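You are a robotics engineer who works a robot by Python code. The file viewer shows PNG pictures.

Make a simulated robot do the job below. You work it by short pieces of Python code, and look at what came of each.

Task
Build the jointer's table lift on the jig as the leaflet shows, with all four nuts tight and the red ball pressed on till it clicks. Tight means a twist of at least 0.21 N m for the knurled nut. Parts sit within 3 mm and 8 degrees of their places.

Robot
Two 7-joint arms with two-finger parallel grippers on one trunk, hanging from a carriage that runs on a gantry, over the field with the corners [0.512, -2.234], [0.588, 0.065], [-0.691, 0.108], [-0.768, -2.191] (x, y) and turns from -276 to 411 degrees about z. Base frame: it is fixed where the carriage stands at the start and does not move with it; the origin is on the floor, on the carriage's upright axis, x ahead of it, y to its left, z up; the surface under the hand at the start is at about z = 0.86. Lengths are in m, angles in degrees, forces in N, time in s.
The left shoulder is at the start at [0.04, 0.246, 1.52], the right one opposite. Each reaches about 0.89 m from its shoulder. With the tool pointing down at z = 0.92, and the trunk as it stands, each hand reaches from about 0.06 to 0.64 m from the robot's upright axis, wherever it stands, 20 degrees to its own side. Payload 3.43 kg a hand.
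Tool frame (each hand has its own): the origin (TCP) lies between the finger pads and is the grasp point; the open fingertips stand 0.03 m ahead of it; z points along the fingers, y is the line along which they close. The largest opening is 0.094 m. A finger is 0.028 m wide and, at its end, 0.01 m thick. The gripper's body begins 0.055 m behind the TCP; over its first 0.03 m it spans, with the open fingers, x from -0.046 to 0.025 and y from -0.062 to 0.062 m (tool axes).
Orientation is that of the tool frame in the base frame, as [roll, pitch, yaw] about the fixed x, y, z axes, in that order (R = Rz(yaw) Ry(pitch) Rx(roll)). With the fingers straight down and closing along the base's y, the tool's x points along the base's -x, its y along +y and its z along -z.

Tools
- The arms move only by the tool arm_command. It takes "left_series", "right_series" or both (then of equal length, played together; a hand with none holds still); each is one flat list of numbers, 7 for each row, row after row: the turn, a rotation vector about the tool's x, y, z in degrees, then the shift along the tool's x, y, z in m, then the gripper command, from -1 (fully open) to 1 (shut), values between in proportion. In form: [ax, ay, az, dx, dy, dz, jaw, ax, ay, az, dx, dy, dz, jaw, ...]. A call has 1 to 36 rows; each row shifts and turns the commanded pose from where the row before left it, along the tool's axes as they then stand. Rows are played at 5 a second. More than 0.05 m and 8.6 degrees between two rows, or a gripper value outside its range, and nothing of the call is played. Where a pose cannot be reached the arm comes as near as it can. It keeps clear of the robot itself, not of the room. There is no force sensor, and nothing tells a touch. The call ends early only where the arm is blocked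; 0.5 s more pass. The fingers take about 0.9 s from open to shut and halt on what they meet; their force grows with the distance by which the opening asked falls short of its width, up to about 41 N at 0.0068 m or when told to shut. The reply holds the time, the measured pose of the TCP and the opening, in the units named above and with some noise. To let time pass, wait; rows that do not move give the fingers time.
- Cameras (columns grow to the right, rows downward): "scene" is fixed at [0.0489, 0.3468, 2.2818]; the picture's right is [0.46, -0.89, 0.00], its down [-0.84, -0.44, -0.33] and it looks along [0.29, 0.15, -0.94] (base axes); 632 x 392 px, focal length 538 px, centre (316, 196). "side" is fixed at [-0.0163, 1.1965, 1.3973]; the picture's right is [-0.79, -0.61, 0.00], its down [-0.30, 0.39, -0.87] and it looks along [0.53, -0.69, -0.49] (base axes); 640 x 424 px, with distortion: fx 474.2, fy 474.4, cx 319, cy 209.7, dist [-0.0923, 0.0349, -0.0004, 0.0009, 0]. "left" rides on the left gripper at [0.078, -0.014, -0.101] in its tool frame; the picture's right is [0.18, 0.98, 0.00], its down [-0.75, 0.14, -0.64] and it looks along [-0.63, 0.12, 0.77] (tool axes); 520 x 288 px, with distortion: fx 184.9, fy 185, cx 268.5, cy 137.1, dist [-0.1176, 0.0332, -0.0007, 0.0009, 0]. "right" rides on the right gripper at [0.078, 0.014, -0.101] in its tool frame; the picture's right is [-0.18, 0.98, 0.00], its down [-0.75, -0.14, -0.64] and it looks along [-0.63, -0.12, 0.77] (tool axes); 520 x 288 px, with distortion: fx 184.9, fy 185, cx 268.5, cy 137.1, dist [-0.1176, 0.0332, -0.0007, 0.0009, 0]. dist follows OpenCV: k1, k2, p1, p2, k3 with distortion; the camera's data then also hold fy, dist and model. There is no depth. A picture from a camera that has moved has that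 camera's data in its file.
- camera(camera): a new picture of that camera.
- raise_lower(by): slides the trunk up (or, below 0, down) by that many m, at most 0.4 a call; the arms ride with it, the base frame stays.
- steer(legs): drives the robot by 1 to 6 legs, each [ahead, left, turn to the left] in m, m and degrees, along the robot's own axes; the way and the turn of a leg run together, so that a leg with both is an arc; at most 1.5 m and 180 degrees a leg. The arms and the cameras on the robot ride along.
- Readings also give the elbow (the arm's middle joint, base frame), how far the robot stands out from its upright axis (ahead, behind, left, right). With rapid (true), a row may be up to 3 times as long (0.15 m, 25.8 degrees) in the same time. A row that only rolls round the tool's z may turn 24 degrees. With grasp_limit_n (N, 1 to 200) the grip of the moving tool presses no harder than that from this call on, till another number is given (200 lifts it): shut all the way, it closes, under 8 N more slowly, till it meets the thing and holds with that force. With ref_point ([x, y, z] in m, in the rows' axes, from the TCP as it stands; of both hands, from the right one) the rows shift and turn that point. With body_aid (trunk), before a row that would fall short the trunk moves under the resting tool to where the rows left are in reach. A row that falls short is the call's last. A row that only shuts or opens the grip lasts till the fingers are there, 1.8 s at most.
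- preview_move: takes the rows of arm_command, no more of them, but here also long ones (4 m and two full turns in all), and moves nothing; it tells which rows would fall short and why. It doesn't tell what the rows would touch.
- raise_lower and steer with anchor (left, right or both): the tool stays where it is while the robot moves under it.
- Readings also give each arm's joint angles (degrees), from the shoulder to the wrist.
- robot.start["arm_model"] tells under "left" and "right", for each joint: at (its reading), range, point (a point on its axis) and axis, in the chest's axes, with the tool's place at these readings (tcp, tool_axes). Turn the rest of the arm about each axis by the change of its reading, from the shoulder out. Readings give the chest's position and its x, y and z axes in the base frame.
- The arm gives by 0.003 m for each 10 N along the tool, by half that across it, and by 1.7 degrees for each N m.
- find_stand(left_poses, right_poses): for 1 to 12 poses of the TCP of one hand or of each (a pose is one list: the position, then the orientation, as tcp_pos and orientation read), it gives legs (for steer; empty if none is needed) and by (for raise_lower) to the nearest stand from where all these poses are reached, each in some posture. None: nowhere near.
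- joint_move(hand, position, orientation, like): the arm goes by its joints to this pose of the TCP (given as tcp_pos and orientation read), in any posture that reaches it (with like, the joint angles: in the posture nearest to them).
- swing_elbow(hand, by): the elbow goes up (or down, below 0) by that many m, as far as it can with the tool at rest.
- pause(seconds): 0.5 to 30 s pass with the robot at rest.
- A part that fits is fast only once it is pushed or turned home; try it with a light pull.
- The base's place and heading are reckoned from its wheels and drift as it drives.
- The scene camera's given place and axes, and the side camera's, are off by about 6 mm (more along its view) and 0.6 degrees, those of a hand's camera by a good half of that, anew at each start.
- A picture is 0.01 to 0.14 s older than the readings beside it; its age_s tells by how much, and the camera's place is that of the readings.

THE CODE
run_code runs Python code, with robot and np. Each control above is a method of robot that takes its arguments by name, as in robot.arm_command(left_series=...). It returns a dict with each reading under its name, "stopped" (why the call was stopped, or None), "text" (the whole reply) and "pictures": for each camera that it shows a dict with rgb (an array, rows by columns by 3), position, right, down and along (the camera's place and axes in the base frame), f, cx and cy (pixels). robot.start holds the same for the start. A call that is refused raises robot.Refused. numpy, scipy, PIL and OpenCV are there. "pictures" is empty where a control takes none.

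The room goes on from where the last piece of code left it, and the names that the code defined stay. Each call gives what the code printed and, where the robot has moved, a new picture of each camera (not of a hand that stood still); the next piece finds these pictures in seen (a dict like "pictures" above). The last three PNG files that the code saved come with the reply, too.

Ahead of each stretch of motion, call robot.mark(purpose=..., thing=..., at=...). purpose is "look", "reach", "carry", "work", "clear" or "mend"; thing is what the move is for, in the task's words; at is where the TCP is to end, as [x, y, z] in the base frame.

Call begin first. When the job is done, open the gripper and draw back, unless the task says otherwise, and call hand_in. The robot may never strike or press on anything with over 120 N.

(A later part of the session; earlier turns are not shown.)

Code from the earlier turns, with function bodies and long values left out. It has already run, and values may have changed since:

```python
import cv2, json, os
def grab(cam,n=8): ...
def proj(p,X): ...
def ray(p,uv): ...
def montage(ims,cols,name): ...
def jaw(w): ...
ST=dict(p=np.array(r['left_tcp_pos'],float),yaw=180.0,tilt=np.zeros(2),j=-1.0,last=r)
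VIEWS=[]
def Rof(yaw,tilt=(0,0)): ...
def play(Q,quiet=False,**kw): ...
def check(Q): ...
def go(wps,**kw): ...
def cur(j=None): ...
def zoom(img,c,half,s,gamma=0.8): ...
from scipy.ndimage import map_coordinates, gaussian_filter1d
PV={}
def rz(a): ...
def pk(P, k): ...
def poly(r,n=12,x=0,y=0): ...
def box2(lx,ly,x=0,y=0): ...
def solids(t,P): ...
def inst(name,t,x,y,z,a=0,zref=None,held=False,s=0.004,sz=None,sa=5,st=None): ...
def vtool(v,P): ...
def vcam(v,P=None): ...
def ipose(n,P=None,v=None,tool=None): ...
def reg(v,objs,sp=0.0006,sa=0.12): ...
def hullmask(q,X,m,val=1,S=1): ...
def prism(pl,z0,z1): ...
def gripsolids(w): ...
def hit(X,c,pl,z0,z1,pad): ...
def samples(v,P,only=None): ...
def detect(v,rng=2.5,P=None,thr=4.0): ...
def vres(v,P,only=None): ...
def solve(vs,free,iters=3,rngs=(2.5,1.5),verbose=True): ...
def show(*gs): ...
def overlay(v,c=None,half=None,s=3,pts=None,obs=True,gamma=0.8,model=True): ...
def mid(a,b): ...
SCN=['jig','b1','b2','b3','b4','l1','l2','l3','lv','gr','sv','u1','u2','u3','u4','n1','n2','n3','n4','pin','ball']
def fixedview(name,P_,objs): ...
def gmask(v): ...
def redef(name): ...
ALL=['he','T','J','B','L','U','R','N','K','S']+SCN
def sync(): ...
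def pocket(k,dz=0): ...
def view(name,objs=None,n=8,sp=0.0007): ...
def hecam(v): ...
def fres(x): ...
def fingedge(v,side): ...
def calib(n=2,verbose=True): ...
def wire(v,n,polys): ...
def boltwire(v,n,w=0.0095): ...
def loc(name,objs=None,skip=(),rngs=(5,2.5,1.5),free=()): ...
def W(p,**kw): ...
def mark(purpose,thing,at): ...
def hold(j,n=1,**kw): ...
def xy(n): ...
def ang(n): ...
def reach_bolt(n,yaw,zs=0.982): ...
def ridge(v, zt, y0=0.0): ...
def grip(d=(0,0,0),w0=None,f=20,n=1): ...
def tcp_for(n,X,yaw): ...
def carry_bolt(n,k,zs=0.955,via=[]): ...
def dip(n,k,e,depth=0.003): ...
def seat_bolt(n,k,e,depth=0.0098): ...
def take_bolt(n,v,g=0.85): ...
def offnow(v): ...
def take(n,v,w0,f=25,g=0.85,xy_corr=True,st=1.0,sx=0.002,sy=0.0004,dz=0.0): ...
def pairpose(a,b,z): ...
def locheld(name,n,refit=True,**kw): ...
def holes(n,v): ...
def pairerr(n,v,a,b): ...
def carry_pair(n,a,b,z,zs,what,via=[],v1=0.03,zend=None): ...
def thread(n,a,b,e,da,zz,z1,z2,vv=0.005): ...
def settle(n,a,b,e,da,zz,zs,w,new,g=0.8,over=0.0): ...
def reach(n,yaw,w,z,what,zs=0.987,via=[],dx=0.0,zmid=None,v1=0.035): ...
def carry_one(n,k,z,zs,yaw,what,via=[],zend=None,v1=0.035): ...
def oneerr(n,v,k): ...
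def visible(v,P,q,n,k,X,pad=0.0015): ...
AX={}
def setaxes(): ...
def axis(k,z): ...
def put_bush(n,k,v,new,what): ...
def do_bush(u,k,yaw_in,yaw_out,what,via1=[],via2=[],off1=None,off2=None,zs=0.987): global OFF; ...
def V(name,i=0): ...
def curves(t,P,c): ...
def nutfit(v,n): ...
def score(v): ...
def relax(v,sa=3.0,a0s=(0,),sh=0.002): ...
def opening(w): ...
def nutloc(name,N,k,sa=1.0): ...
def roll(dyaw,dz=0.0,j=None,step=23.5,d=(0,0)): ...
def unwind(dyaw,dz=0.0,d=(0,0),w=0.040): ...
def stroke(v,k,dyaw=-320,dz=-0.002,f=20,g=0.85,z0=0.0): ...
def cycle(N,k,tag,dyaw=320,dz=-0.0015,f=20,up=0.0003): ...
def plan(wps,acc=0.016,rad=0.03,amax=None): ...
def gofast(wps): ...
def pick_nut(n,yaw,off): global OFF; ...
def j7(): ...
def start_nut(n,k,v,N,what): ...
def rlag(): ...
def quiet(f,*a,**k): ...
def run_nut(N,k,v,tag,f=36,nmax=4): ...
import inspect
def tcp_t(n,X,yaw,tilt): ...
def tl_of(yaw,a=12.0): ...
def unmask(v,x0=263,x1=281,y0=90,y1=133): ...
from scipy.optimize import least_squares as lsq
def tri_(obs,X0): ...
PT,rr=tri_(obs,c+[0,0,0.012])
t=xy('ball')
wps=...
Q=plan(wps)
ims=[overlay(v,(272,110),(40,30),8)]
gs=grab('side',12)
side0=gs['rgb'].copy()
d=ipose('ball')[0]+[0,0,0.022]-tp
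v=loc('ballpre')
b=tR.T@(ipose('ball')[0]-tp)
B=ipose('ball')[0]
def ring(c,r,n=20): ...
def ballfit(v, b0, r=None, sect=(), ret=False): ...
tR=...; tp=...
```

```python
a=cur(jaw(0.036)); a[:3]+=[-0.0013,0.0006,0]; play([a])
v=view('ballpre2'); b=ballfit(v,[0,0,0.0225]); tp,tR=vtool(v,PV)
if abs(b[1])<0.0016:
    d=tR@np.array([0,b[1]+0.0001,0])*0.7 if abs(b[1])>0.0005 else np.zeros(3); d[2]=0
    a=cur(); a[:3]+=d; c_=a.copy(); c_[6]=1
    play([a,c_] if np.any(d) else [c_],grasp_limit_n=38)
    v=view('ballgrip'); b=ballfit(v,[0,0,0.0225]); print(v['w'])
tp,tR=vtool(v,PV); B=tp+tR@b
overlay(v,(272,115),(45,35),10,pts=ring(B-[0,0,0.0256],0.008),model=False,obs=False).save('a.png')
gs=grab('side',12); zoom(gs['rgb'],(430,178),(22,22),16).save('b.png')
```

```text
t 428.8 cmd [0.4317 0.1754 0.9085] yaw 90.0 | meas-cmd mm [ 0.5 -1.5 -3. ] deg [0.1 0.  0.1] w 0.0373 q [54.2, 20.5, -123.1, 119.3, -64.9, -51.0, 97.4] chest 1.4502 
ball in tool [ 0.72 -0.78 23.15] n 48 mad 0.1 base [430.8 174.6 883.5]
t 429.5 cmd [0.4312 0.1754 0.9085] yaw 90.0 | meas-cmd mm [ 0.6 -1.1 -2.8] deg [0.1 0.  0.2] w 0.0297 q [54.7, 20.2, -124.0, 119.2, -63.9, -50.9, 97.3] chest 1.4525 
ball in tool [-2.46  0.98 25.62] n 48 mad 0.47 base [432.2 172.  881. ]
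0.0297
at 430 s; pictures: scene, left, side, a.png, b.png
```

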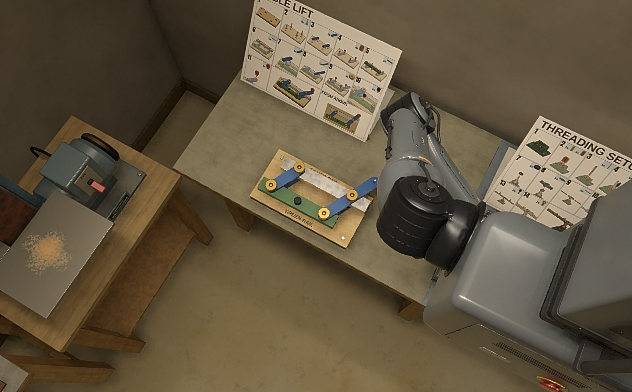

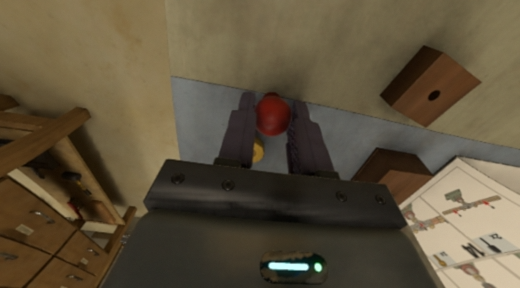

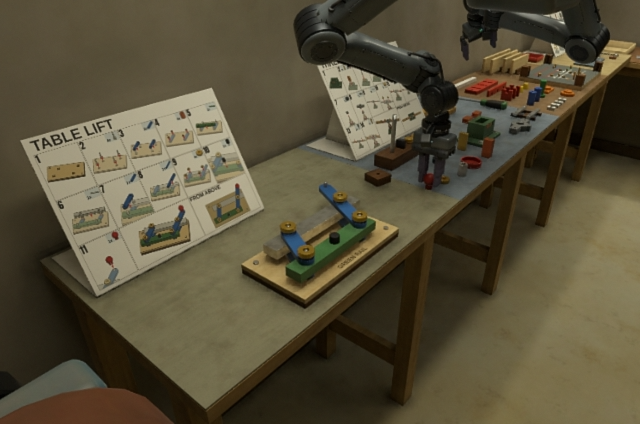

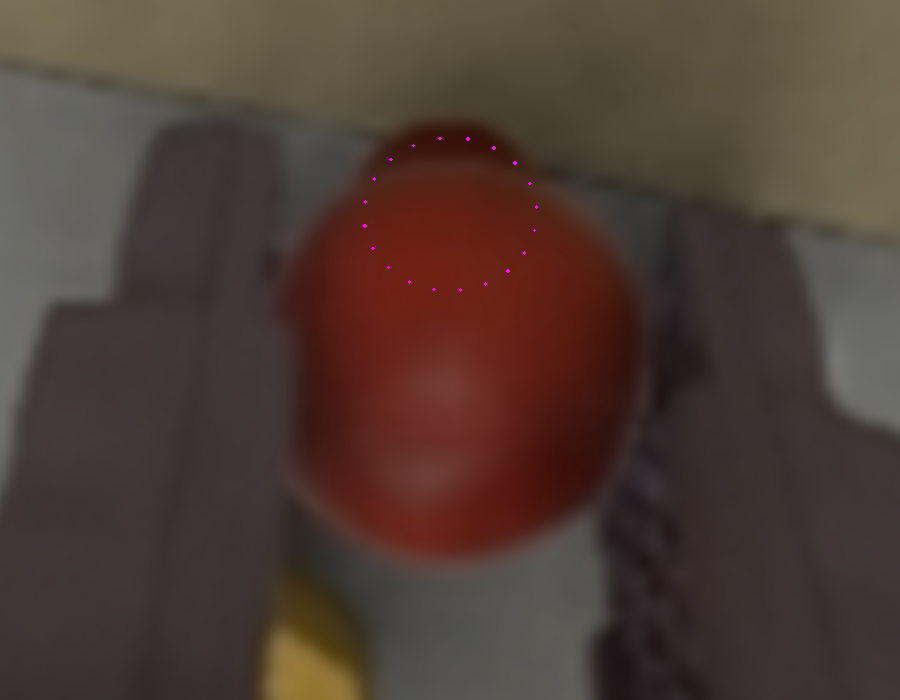

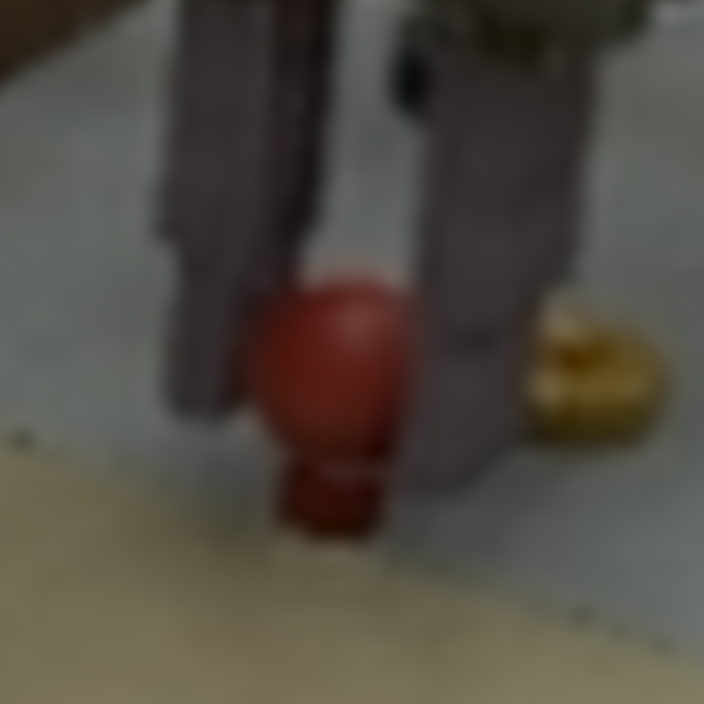

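```python
SECT=((-135,-62),(100,140))
def neckfit(v,b,rn=0.008,L=0.0256,n0=None,freer=False):
    tp,tR=vtool(v,PV); q=vcam(v,PV); a=np.asarray(v['rgb'],np.float32); f=a[...,1]
    n=np.array(b)+[0,0,L] if n0 is None else np.array(n0); 
    ths=np.radians(np.arange(-50,51,5)); 
    for it in range(2):
        P_=[]
        for th in ths:
            ss=np.linspace(rn-0.002,rn+0.002,81); X=tp+(n+ss[:,None]*np.array([np.cos(th),np.sin(th),0]))@tR.T; uv=proj(q,X)
            p=map_coordinates(f,[uv[:,1],uv[:,0]],order=3); g=np.gradient(gaussian_filter1d(p,3)); k=np.argmax(g[5:-5])+5
            P_.append(n[:2]+ss[k]*np.array([np.cos(th),np.sin(th)]))
        P_=np.array(P_); s=lsq(lambda c:(np.linalg.norm(P_-c,axis=1)-rn)*1000,n[:2],loss='soft_l1',f_scale=0.2); n[:2]=s.x
    print('neck in tool',(n*1000).round(2),'rel',((n-b)*1000).round(2),'mad',np.median(abs(s.fun)).round(2)); return n
for i in (-3,-2,-1):
    w=VIEWS[i]; print(w['name']); bb=ballfit(w,[0,0,0.0225],sect=SECT); neckfit(w,bb)
bb=ballfit(v,[0,0,0.0225],sect=SECT)
print(vtool(v,PV)[0])
```

```text
ballpre
ball in tool [ 1.06 -1.54 22.17] n 30 mad 0.1 base [431.5 173.5 884.3]
neck in tool [ 1.88 -1.6  47.77] rel [ 0.82 -0.05 25.6 ] mad 0.09
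ballpre2
ball in tool [ 1.3  -1.02 22.27] n 30 mad 0.1 base [430.6 175.2 884.4]
neck in tool [ 2.18 -1.12 47.87] rel [ 0.88 -0.1  25.6 ] mad 0.07
ballgrip
ball in tool [-0.47  0.21 22.79] n 30 mad 0.2 base [431.4 174.  883.8]
neck in tool [ 0.62  0.13 48.39] rel [ 1.08 -0.08 25.6 ] mad 0.07
ball in tool [-0.47  0.21 22.79] n 30 mad 0.2 base [431.4 174.  883.8]
[0.4312 0.1744 0.9066]
at 430 s; pictures: none, as the robot has not moved
```

```python
SCN.remove('ball'); BN=np.array([-0.0002,0.0001,0.0481])
inst('ballh','ball',-0.0003,-0.0001,-0.0225,0,held=True,s=0.001,sz=0.0005)
OFF=np.array([0.0,-0.002,-0.001]); yw=130
t=np.r_[AX['K'],0.9395]-Rof(yw)@BN; mark('carry','red ball',np.r_[AX['K'],0.9235]-Rof(yw)@BN)
go([dict(d=[0,0.002,0.045],v=0.025,r=0.02),W([0.52,0.29,0.992],yaw=108,r=0.05),W([*t[:2],1.002],yaw=yw,v=0.04,r=0.01),W(t,v=0.007)])
v=view('ballover',objs=SCN+['ballh']); v['occ']=['ballh']; v['objs']=[n for n in v['objs'] if n!='ballh']; solve([v],[v['id']],iters=2,rngs=(5,2.5,1.5))
def ballstate(v):
    tp,tR=vtool(v,PV); bb=ballfit(v,[0,0,0.0225],sect=SECT); N=tp+tR@BN
    print('vis',(tp*1000).round(1),'vis-cmd',((tp-v['cmd'][:3])*1000).round(1),'read-cmd',((v['read']-v['cmd'][:3])*1000).round(1),'neck',(N*1000).round(1),'err',((AX['K']-N[:2])*1000).round(1)); return bb,N
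bb,N=ballstate(v); neckfit(v,bb)
montage([overlay(v,(272,105),(40,35),10,pts=ring(np.r_[AX['K'],0.923],0.004,12)+ring(N,0.0085)),zoom(v['rgb'],(272,105),(40,35),10,gamma=0.7)],2,'a.png')
gs=grab('side',12); zoom(gs['rgb'],(326,178),(22,22),18).save('b.png')
```

```text
t 432.7 cmd [0.5687 0.4347 0.9886] yaw 130.0 | meas-cmd mm [-0.3 -2.1 -3.2] deg [0.22 0.05 0.1 ] w 0.0298 q [72.7, 76.7, -115.5, 124.1, -55.0, -25.8, 80.2] chest 1.452 
v167 ballover n 64 mad px 0.39 d mm [0.7 0.3 0. ] deg [-0.04  0.01 -0.  ]
ball in tool [ 0.    0.11 22.49] n 30 mad 0.09 base [568.2 433.2 963.7]
vis [568.2 433.  986.2] vis-cmd [-0.5 -1.7 -2.4] read-cmd [-0.3 -2.1 -3.2] neck [568.3 433.1 938.1] err [ 0.6 -0.5]
neck in tool [ 0.65 -0.69 48.09] rel [ 0.65 -0.8  25.6 ] mad 0.41
at 433 s; pictures: scene, left, side, a.png, b.png
```

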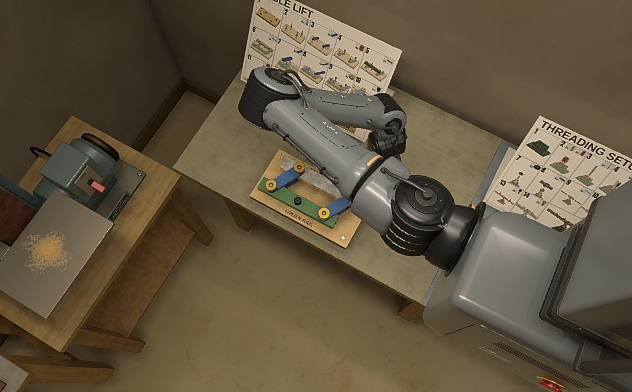

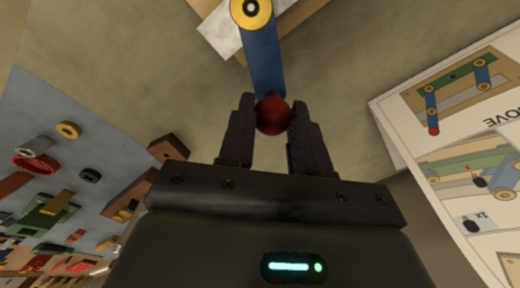

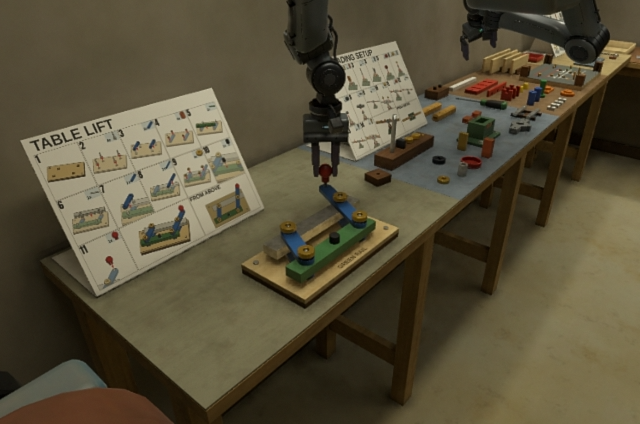

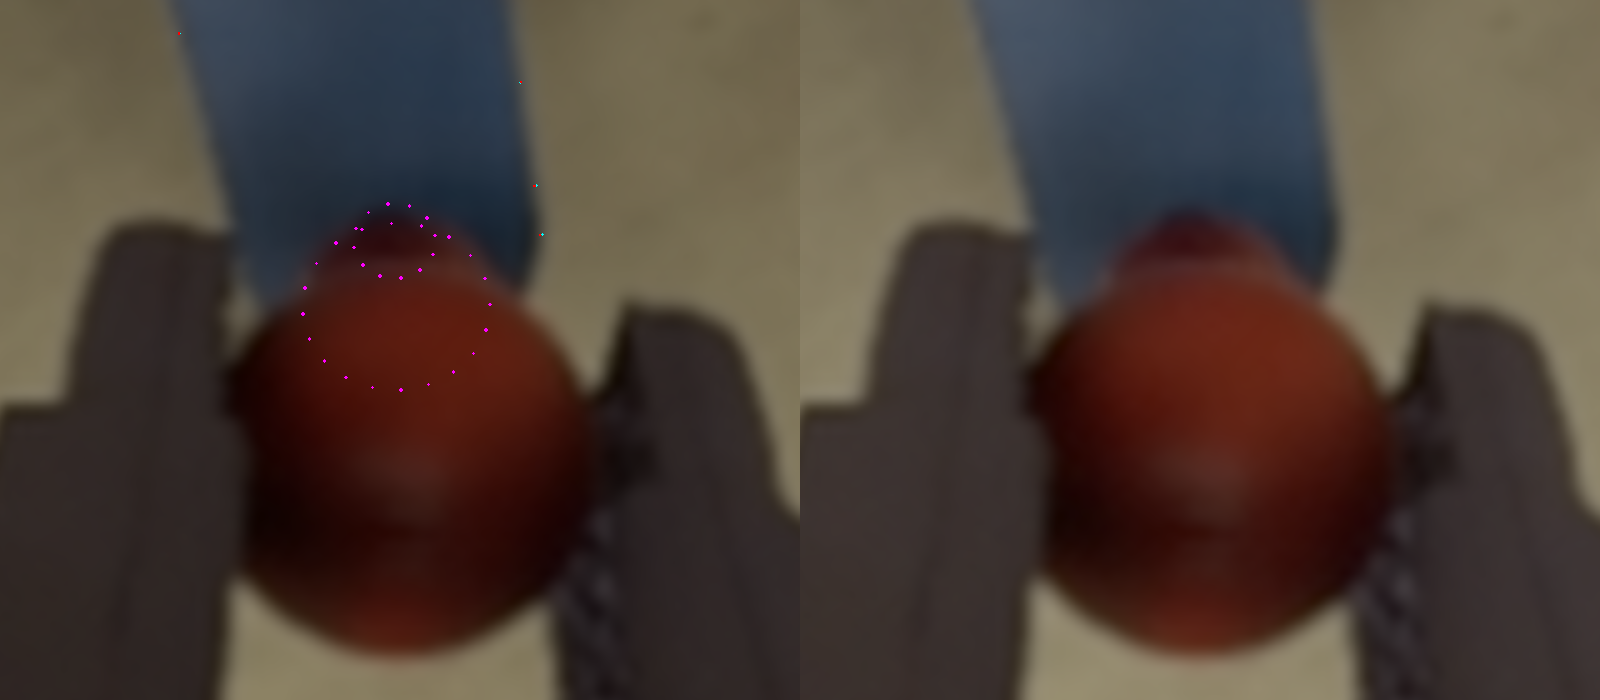

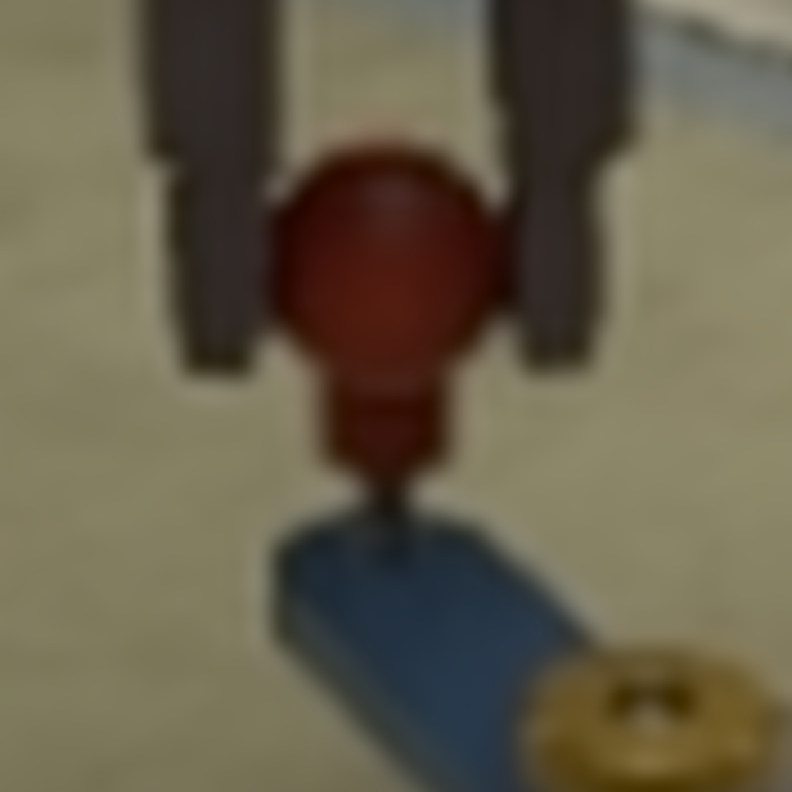

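```python
def shiftof(A,B,c,h):
    a=cv2.cvtColor(np.asarray(A,np.float32),cv2.COLOR_RGB2GRAY); b=cv2.cvtColor(np.asarray(B,np.float32),cv2.COLOR_RGB2GRAY)
    ys,xs=np.mgrid[c[1]-h[1]:c[1]+h[1]+1,c[0]-h[0]:c[0]+h[0]+1]; T=a[ys,xs].ravel()
    s=lsq(lambda p:map_coordinates(b,[ys+p[1],xs+p[0]],order=3).ravel()*p[2]+p[3]-T,[0,0,1,0],loss='soft_l1',f_scale=3,diff_step=None,x_scale=[1,1,.1,10]); return s.x[:2].round(2)
def tipcheck():
    g=grab('side',12); print('side shift px: FLnut',shiftof(side0,g['rgb'],(306,254),(10,10)),'grend',shiftof(side0,g['rgb'],(295,272),(12,10)),'FRnut',shiftof(side0,g['rgb'],(360,217),(9,8)),'BLnut',shiftof(side0,g['rgb'],(288,227),(9,8)),'BRnut',shiftof(side0,g['rgb'],(340,197),(8,6))); return g
def ballview(name):
    v=view(name,objs=SCN); v['occ']=['ballh']; solve([v],[v['id']],iters=2,rngs=(5,2.5,1.5)); bb,N=ballstate(v); g=tipcheck()
    im=[zoom(v['rgb'],(272,105),(35,35),9,gamma=0.7),zoom(g['rgb'],(326,182),(21,21),15,gamma=0.7)]; return v,bb,N,im
tipcheck()
e=AX['K']-N[:2]; mark('work','red ball',np.r_[AX['K'],0.9235]-Rof(130)@BN)
go([dict(d=[e[0]*0.8,e[1]*0.8,-0.001],v=0.003,r=0.001),dict(d=[0,0,0.9295-N[2]+0.001],v=0.004)])
v,bb,N,im=ballview('ballon'); montage(im,2,'a.png')
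```

```text
side shift px: FLnut [0.   0.07] grend [0.   0.01] FRnut [0.01 0.09] BLnut [-0.01  0.02] BRnut [-0.05  0.35]
t 433.8 cmd [0.5691 0.4344 0.98  ] yaw 130.0 | meas-cmd mm [ 0.5 -1.6 -2.9] deg [-0.13  0.15  0.  ] w 0.0298 q [71.6, 76.1, -115.7, 122.8, -53.4, -25.8, 79.1] chest 1.452 
v168 ballon n 63 mad px 0.41 d mm [0.3 0.  0.1] deg [-0.04  0.02  0.01]
ball in tool [-0.03  0.04 22.45] n 30 mad 0.1 base [568.6 432.7 955.5]
vis [568.6 432.7 977.9] vis-cmd [-0.5 -1.6 -2.1] read-cmd [ 0.5 -1.6 -2.9] neck [568.7 432.6 929.8] err [0.2 0.1]
side shift px: FLnut [0.   0.02] grend [-0. -0.] FRnut [0.01 0.07] BLnut [-0.01  0.05] BRnut [-0.07  0.13]
at 434 s; pictures: scene, left, side, a.png
```

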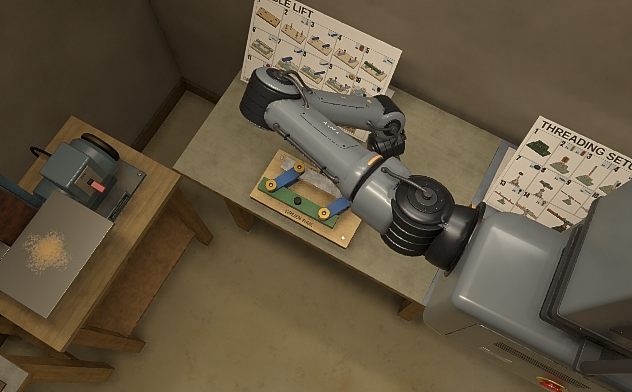

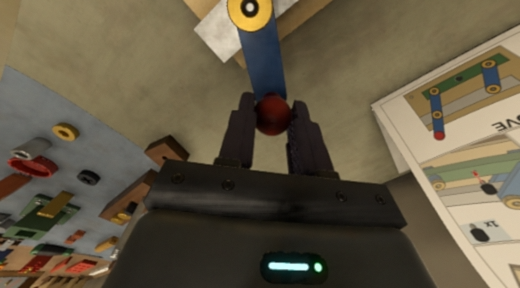

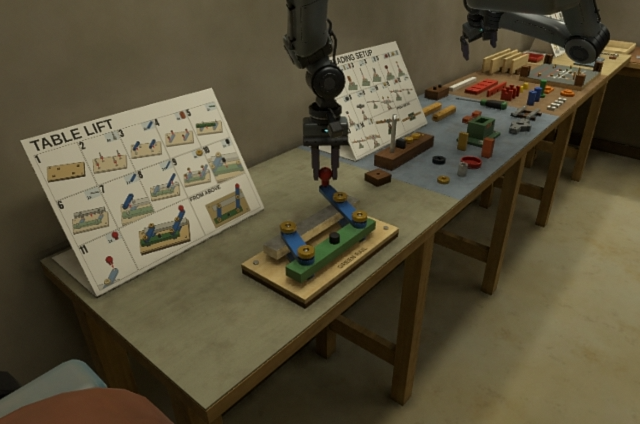

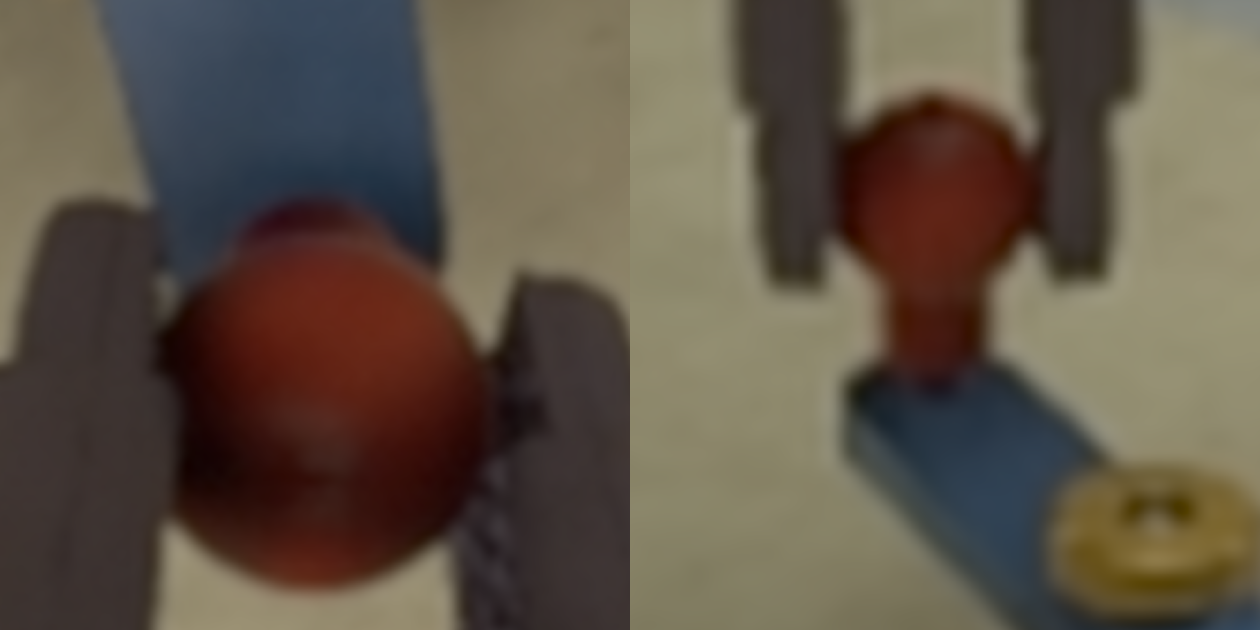

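```python
go([dict(d=[0,0,-0.0095],v=0.0025)])
v,bb,N,im=ballview('ballp1'); montage(im,2,'a.png')
```

```text
t 434.8 cmd [0.5691 0.4344 0.9705] yaw 130.0 | meas-cmd mm [-1.4 -2.2  0.6] deg [-0.13  0.15  0.  ] w 0.03 q [70.7, 75.4, -115.9, 122.0, -52.3, -26.1, 78.7] chest 1.4522 
v169 ballp1 n 59 mad px 0.35 d mm [ 1.2  0.4 -0.1] deg [-0.02  0.02 -0.  ]
ball in tool [-0.15  0.03 22.6 ] n 30 mad 0.1 base [568.9 431.8 948.9]
vis [568.9 431.9 971.5] vis-cmd [-0.3 -2.5  0.9] read-cmd [-1.4 -2.2  0.6] neck [569.  431.8 923.4] err [-0.1  0.9]
side shift px: FLnut [-0.  0.] grend [-0.    0.01] FRnut [-0.01  0.04] BLnut [-0.01  0.16] BRnut [-0.03  0.15]
at 435 s; pictures: scene, left, side, a.png
```

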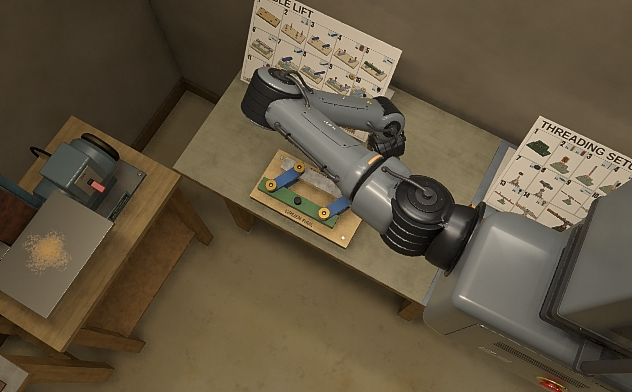

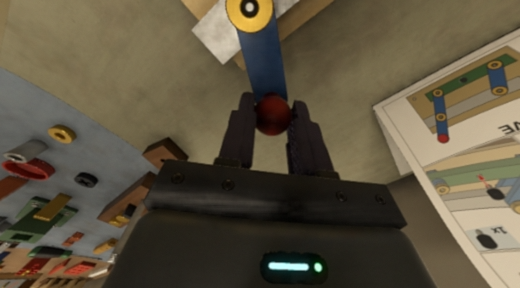

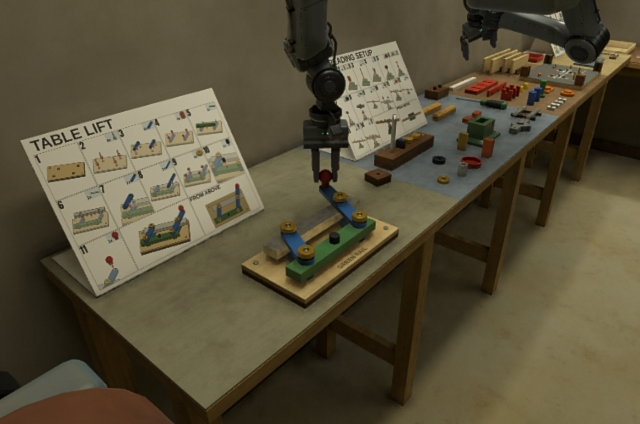

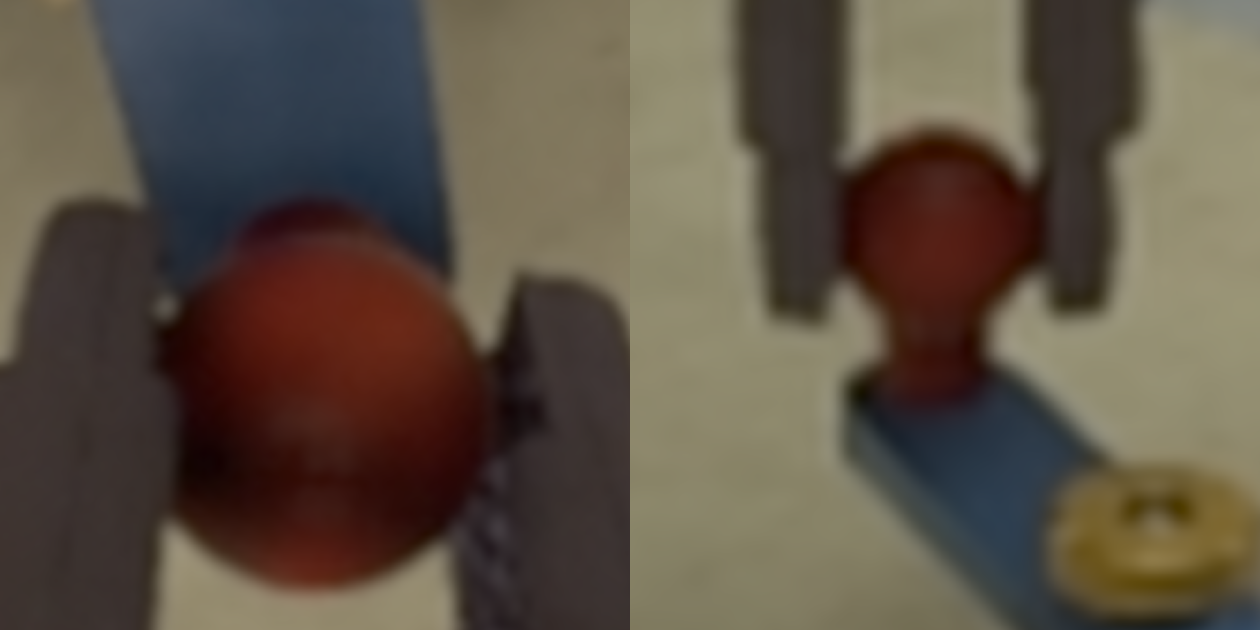

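```python
go([dict(d=[0,0.0004,-0.006],v=0.0025)])
v,bb,N,im=ballview('ballp2'); montage(im,2,'a.png')
```

```text
t 435.6 cmd [0.5691 0.4348 0.9645] yaw 130.0 | meas-cmd mm [ 0.7 -3.5  7.6] deg [-0.1   0.44 -0.1 ] w 0.03 q [70.6, 75.1, -115.7, 121.7, -52.4, -25.6, 78.7] chest 1.4522 
v170 ballp2 n 59 mad px 0.42 d mm [ 0.   0.2 -0.3] deg [-0.01  0.03 -0.01]
ball in tool [-0.19  0.07 22.7 ] n 30 mad 0.11 base [569.3 431.8 948.7]
vis [569.3 432.  971.4] vis-cmd [ 0.2 -2.8  6.9] read-cmd [ 0.7 -3.5  7.6] neck [569.2 431.8 923.3] err [-0.3  0.8]
side shift px: FLnut [ 0.   -0.08] grend [-0.   -0.03] FRnut [-0.05 -0.1 ] BLnut [0.   0.03] BRnut [-0.04  0.31]
at 436 s; pictures: scene, side, a.png
```

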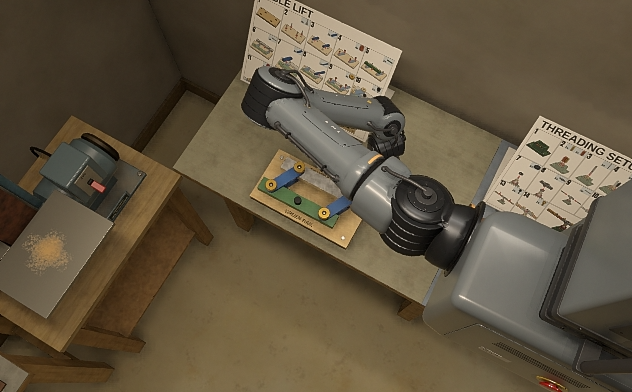

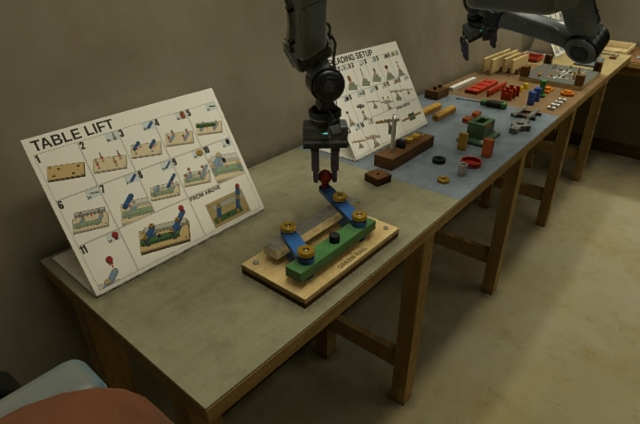

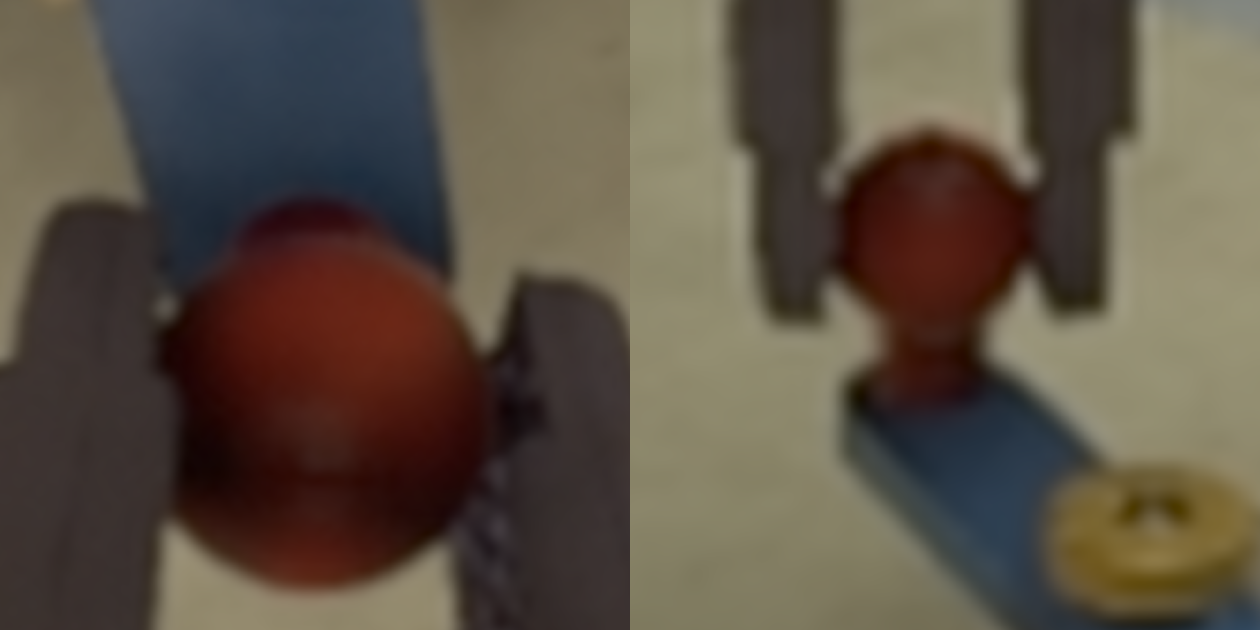

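```python
gp=grab('side',12)['rgb']
go([dict(d=[0,-0.0002,0.9772-ST['p'][2]],v=0.004)]); hold(1,1)
v,bb,N,im=ballview('ballpull'); montage(im,2,'a.png')
g=grab('side',12)['rgb']; print('ball shift px',shiftof(gp,g,(325,177),(12,11)),'lever end',shiftof(gp,g,(322,188),(5,4)))
```

```text
t 436.8 cmd [0.5691 0.4346 0.9772] yaw 130.0 | meas-cmd mm [-1.3 -1.2 -0.7] deg [-0.14  0.01 -0.  ] w 0.03 q [70.9, 76.2, -115.2, 122.7, -53.1, -26.0, 78.8] chest 1.452 
t 437.0 cmd [0.5691 0.4346 0.9772] yaw 130.0 | meas-cmd mm [-1.3 -1.2 -0.7] deg [-0.14  0.01 -0.  ] w 0.03 q [70.9, 76.2, -115.2, 122.7, -53.0, -25.9, 78.8] chest 1.452 
v171 ballpull n 63 mad px 0.35 d mm [ 0.8  0.3 -0.1] deg [-0.03  0.   -0.02]
ball in tool [ 0.02  0.06 22.4 ] n 30 mad 0.1 base [568.5 432.9 954.5]
vis [568.5 432.9 976.9] vis-cmd [-0.7 -1.7 -0.3] read-cmd [-1.3 -1.2 -0.7] neck [568.6 432.7 928.8] err [ 0.2 -0. ]
side shift px: FLnut [0.01 0.08] grend [-0.    0.04] FRnut [-0.    0.06] BLnut [-0.03  0.07] BRnut [-0.04  0.28]
ball shift px [ 0.13 -1.72] lever end [-0.01 -0.21]
at 437 s; pictures: scene, left, side, a.png
```

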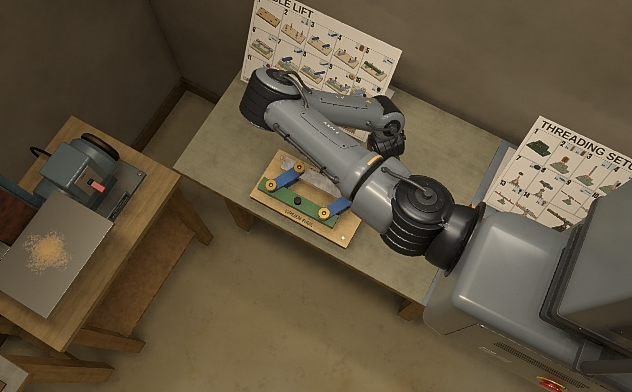

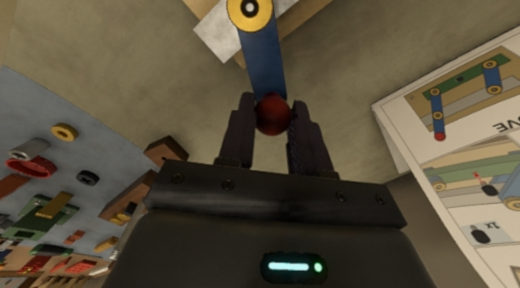

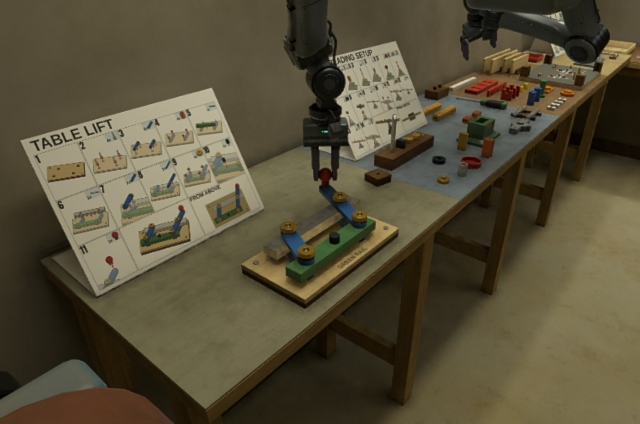

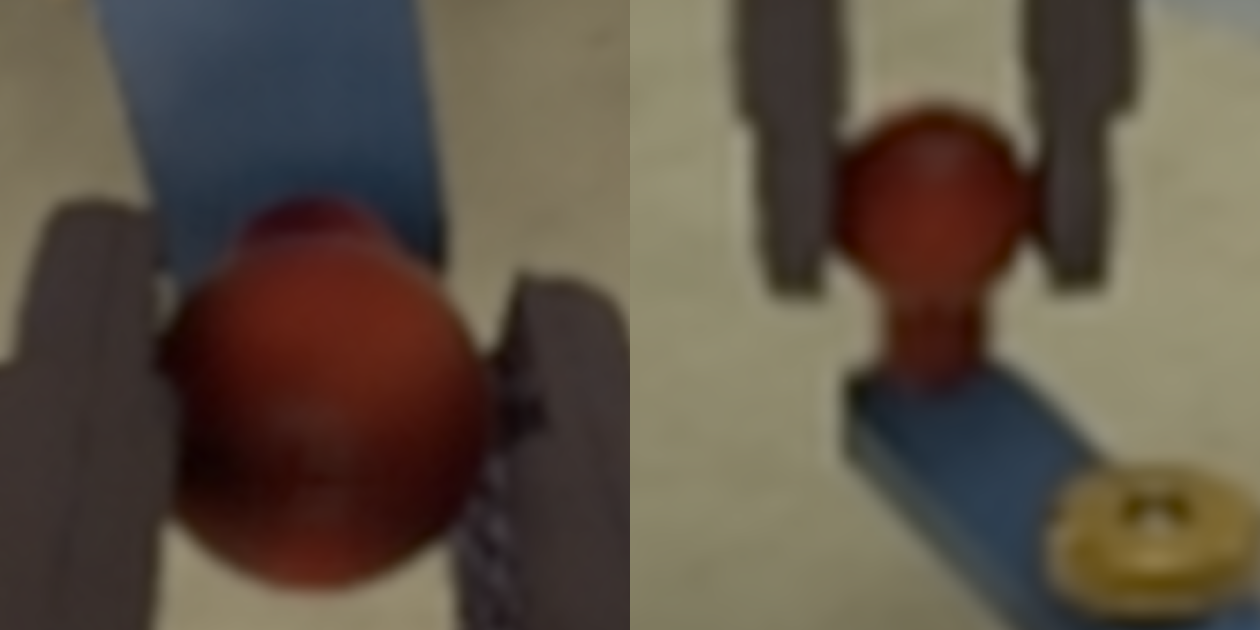

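```python
mark('mend','red ball',np.r_[AX['K'],0.9235]-Rof(130)@BN)
go([dict(d=[0,0,0.017],v=0.008,r=0.0005),dict(d=[0,0,-0.0055],v=0.004)],grasp_limit_n=41)
v,bb,N,im=ballview('ballover2'); neckfit(v,bb); montage(im,2,'a.png')
```

```text
t 438.1 cmd [0.5691 0.4346 0.9887] yaw 130.0 | meas-cmd mm [-0.2  0.6 -0.4] deg [-0.06  0.08 -0.  ] w 0.03 q [72.0, 77.3, -114.1, 124.1, -55.6, -25.3, 79.8] chest 1.452 
v172 ballover2 n 66 mad px 0.35 d mm [ 1.  -0.1  0.4] deg [-0.03 -0.01  0.  ]
ball in tool [-0.05  0.06 22.5 ] n 30 mad 0.11 base [569.6 434.1 966.3]
vis [569.5 434.1 988.8] vis-cmd [ 0.4 -0.5  0.1] read-cmd [-0.2  0.6 -0.4] neck [569.7 433.9 940.7] err [-0.8 -1.3]
side shift px: FLnut [0.02 0.07] grend [-0.    0.06] FRnut [0.03 0.04] BLnut [0.   0.07] BRnut [-0.05  0.24]
neck in tool [ 0.51 -0.39 48.1 ] rel [ 0.56 -0.46 25.6 ] mad 0.12
at 438 s; pictures: scene, left, side, a.png
```

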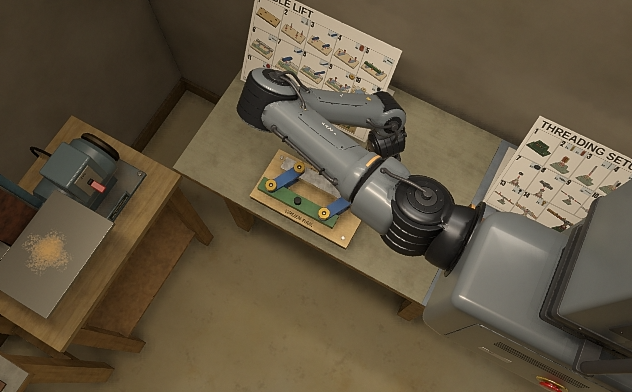

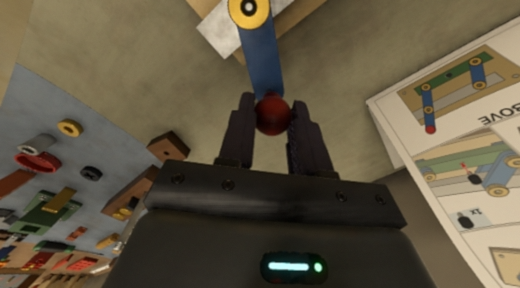

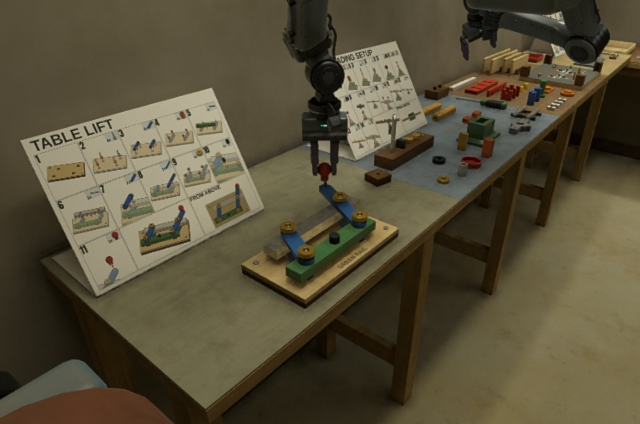

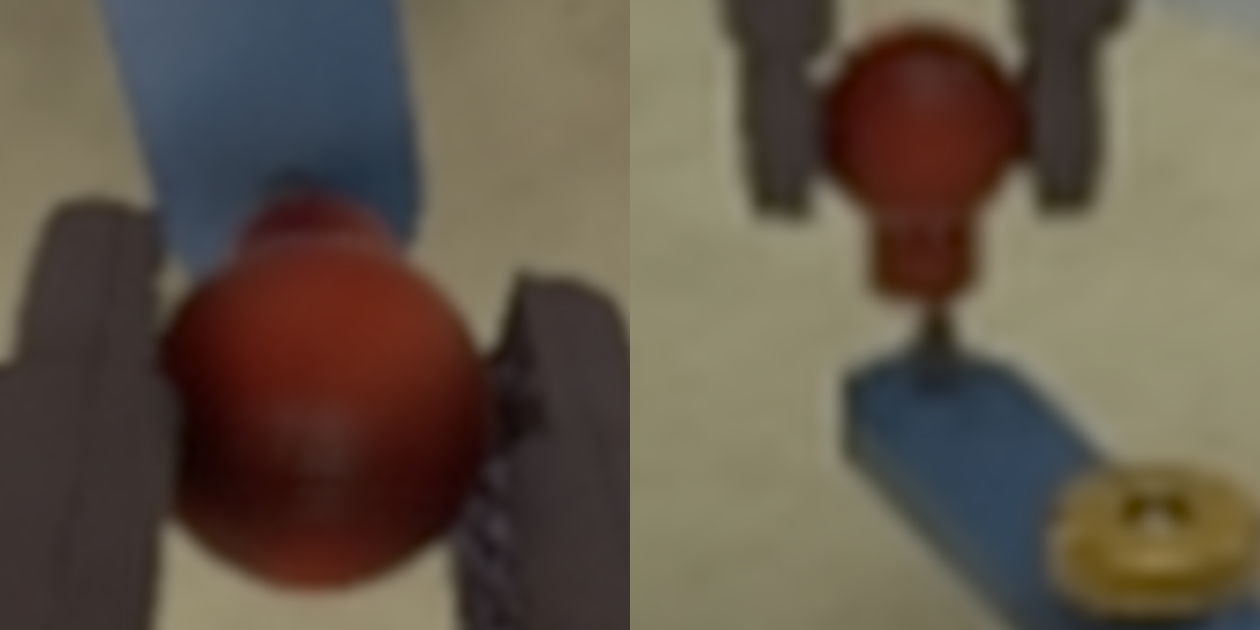

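```python
e=AX['K']-N[:2]; mark('work','red ball',np.r_[AX['K'],0.9235]-Rof(130)@BN)
go([dict(d=[e[0]*0.7,e[1]*0.6,-0.002],v=0.003,r=0.001),dict(d=[0,0,0.9275-N[2]+0.002],v=0.004)])
v,bb,N,im=ballview('ballon2'); montage(im,2,'a.png')
```

```text
t 439.3 cmd [0.5686 0.4338 0.9755] yaw 130.0 | meas-cmd mm [ 0.  -1.9 -1.3] deg [-0.06  0.08 -0.  ] w 0.03 q [71.3, 75.5, -116.4, 122.1, -52.2, -26.1, 78.7] chest 1.453 
v173 ballon2 n 62 mad px 0.41 d mm [ 0.9  0.9 -0.2] deg [-0.01  0.03 -0.  ]
ball in tool [-0.22  0.11 22.66] n 30 mad 0.14 base [568.8 432.  951.4]
vis [568.6 432.2 974. ] vis-cmd [ 0.  -1.6 -1.5] read-cmd [ 0.  -1.9 -1.3] neck [568.7 432.1 925.9] err [0.2 0.6]
side shift px: FLnut [0.01 0.04] grend [0.   0.04] FRnut [-0.    0.06] BLnut [0.   0.13] BRnut [-0.01  0.5 ]
at 439 s; pictures: scene, left, side, a.png
```

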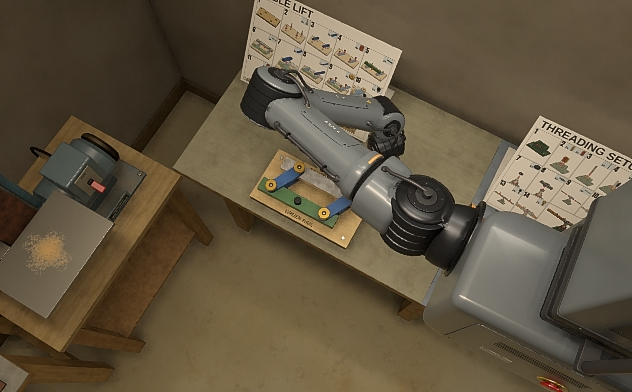

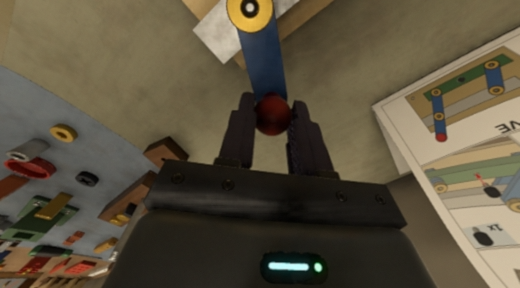

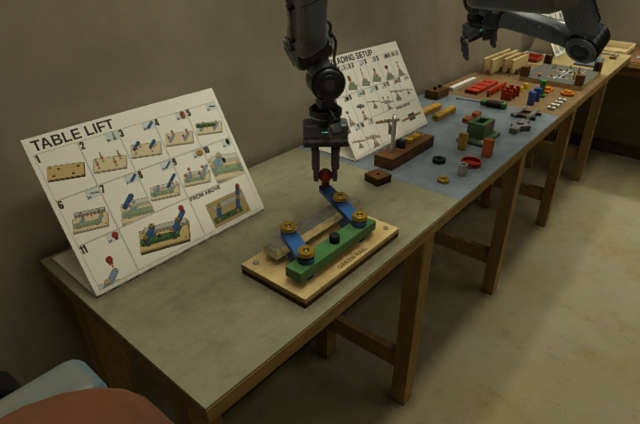

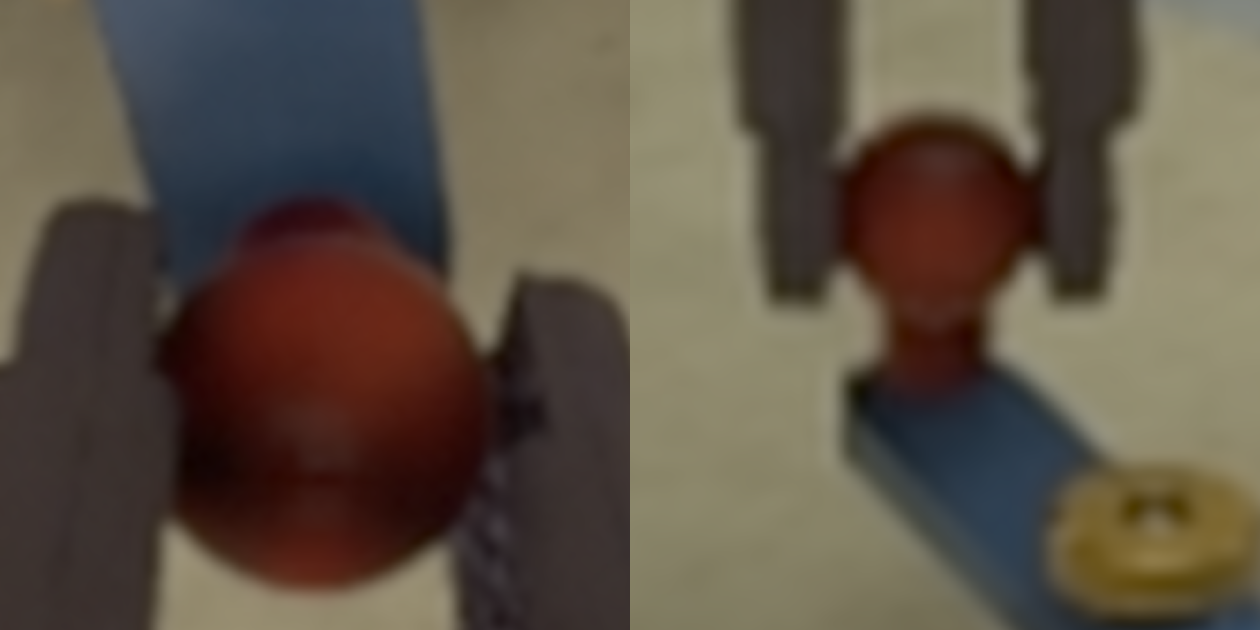

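```python
ims=[]
for z_ in (0.9728,0.9615):
    go([dict(d=[0,0.0002,z_-ST['p'][2]],v=0.0025)])
    v,bb,N,im=ballview('ballp3'); ims+=im
    g=grab('side',12)['rgb']; print('ball shift px vs first press',shiftof(gp,g,(325,177),(12,11)))
montage(ims,2,'a.png')
```

```text
t 439.9 cmd [0.5686 0.434  0.9728] yaw 130.0 | meas-cmd mm [-0.5 -1.4 -0.6] deg [-0.14  0.01 -0.  ] w 0.03 q [71.0, 75.4, -116.4, 121.8, -51.8, -26.0, 78.4] chest 1.4531 
v174 ballp3 n 62 mad px 0.40 d mm [0.5 0.6 0. ] deg [-0.03  0.02 -0.01]
ball in tool [-0.15  0.1  22.6 ] n 30 mad 0.1 base [568.6 432.3 949.9]
vis [568.4 432.4 972.5] vis-cmd [-0.2 -1.6 -0.3] read-cmd [-0.5 -1.4 -0.6] neck [568.6 432.2 924.4] err [0.3 0.5]
side shift px: FLnut [0.04 0.11] grend [-0.01  0.09] FRnut [0.02 0.05] BLnut [-0.    0.04] BRnut [0.   0.12]
ball shift px vs first press [ 0.21 -0.27]
t 441.2 cmd [0.5686 0.4342 0.9615] yaw 130.0 | meas-cmd mm [ 2.8 -2.   8.7] deg [-0.4   0.32 -0.  ] w 0.03 q [70.6, 74.8, -116.2, 121.2, -51.7, -25.5, 78.4] chest 1.4545 
v175 ballp3 n 57 mad px 0.41 d mm [-0.5 -0.2  0.3] deg [ 0.01 -0.03 -0.05]
ball in tool [-0.18  0.13 22.55] n 30 mad 0.09 base [569.6 431.8 948.3]
vis [569.5 432.  970.8] vis-cmd [ 0.9 -2.2  9.3] read-cmd [ 2.8 -2.   8.7] neck [569.5 431.7 922.7] err [-0.6  1. ]
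side shift px: FLnut [-0.04 -0.61] grend [-0.02 -0.2 ] FRnut [-0.33 -0.46] BLnut [-0.02  0.  ] BRnut [-0.01  0.33]
ball shift px vs first press [-0.15  0.17]
at 441 s; pictures: scene, left, side, a.png
```

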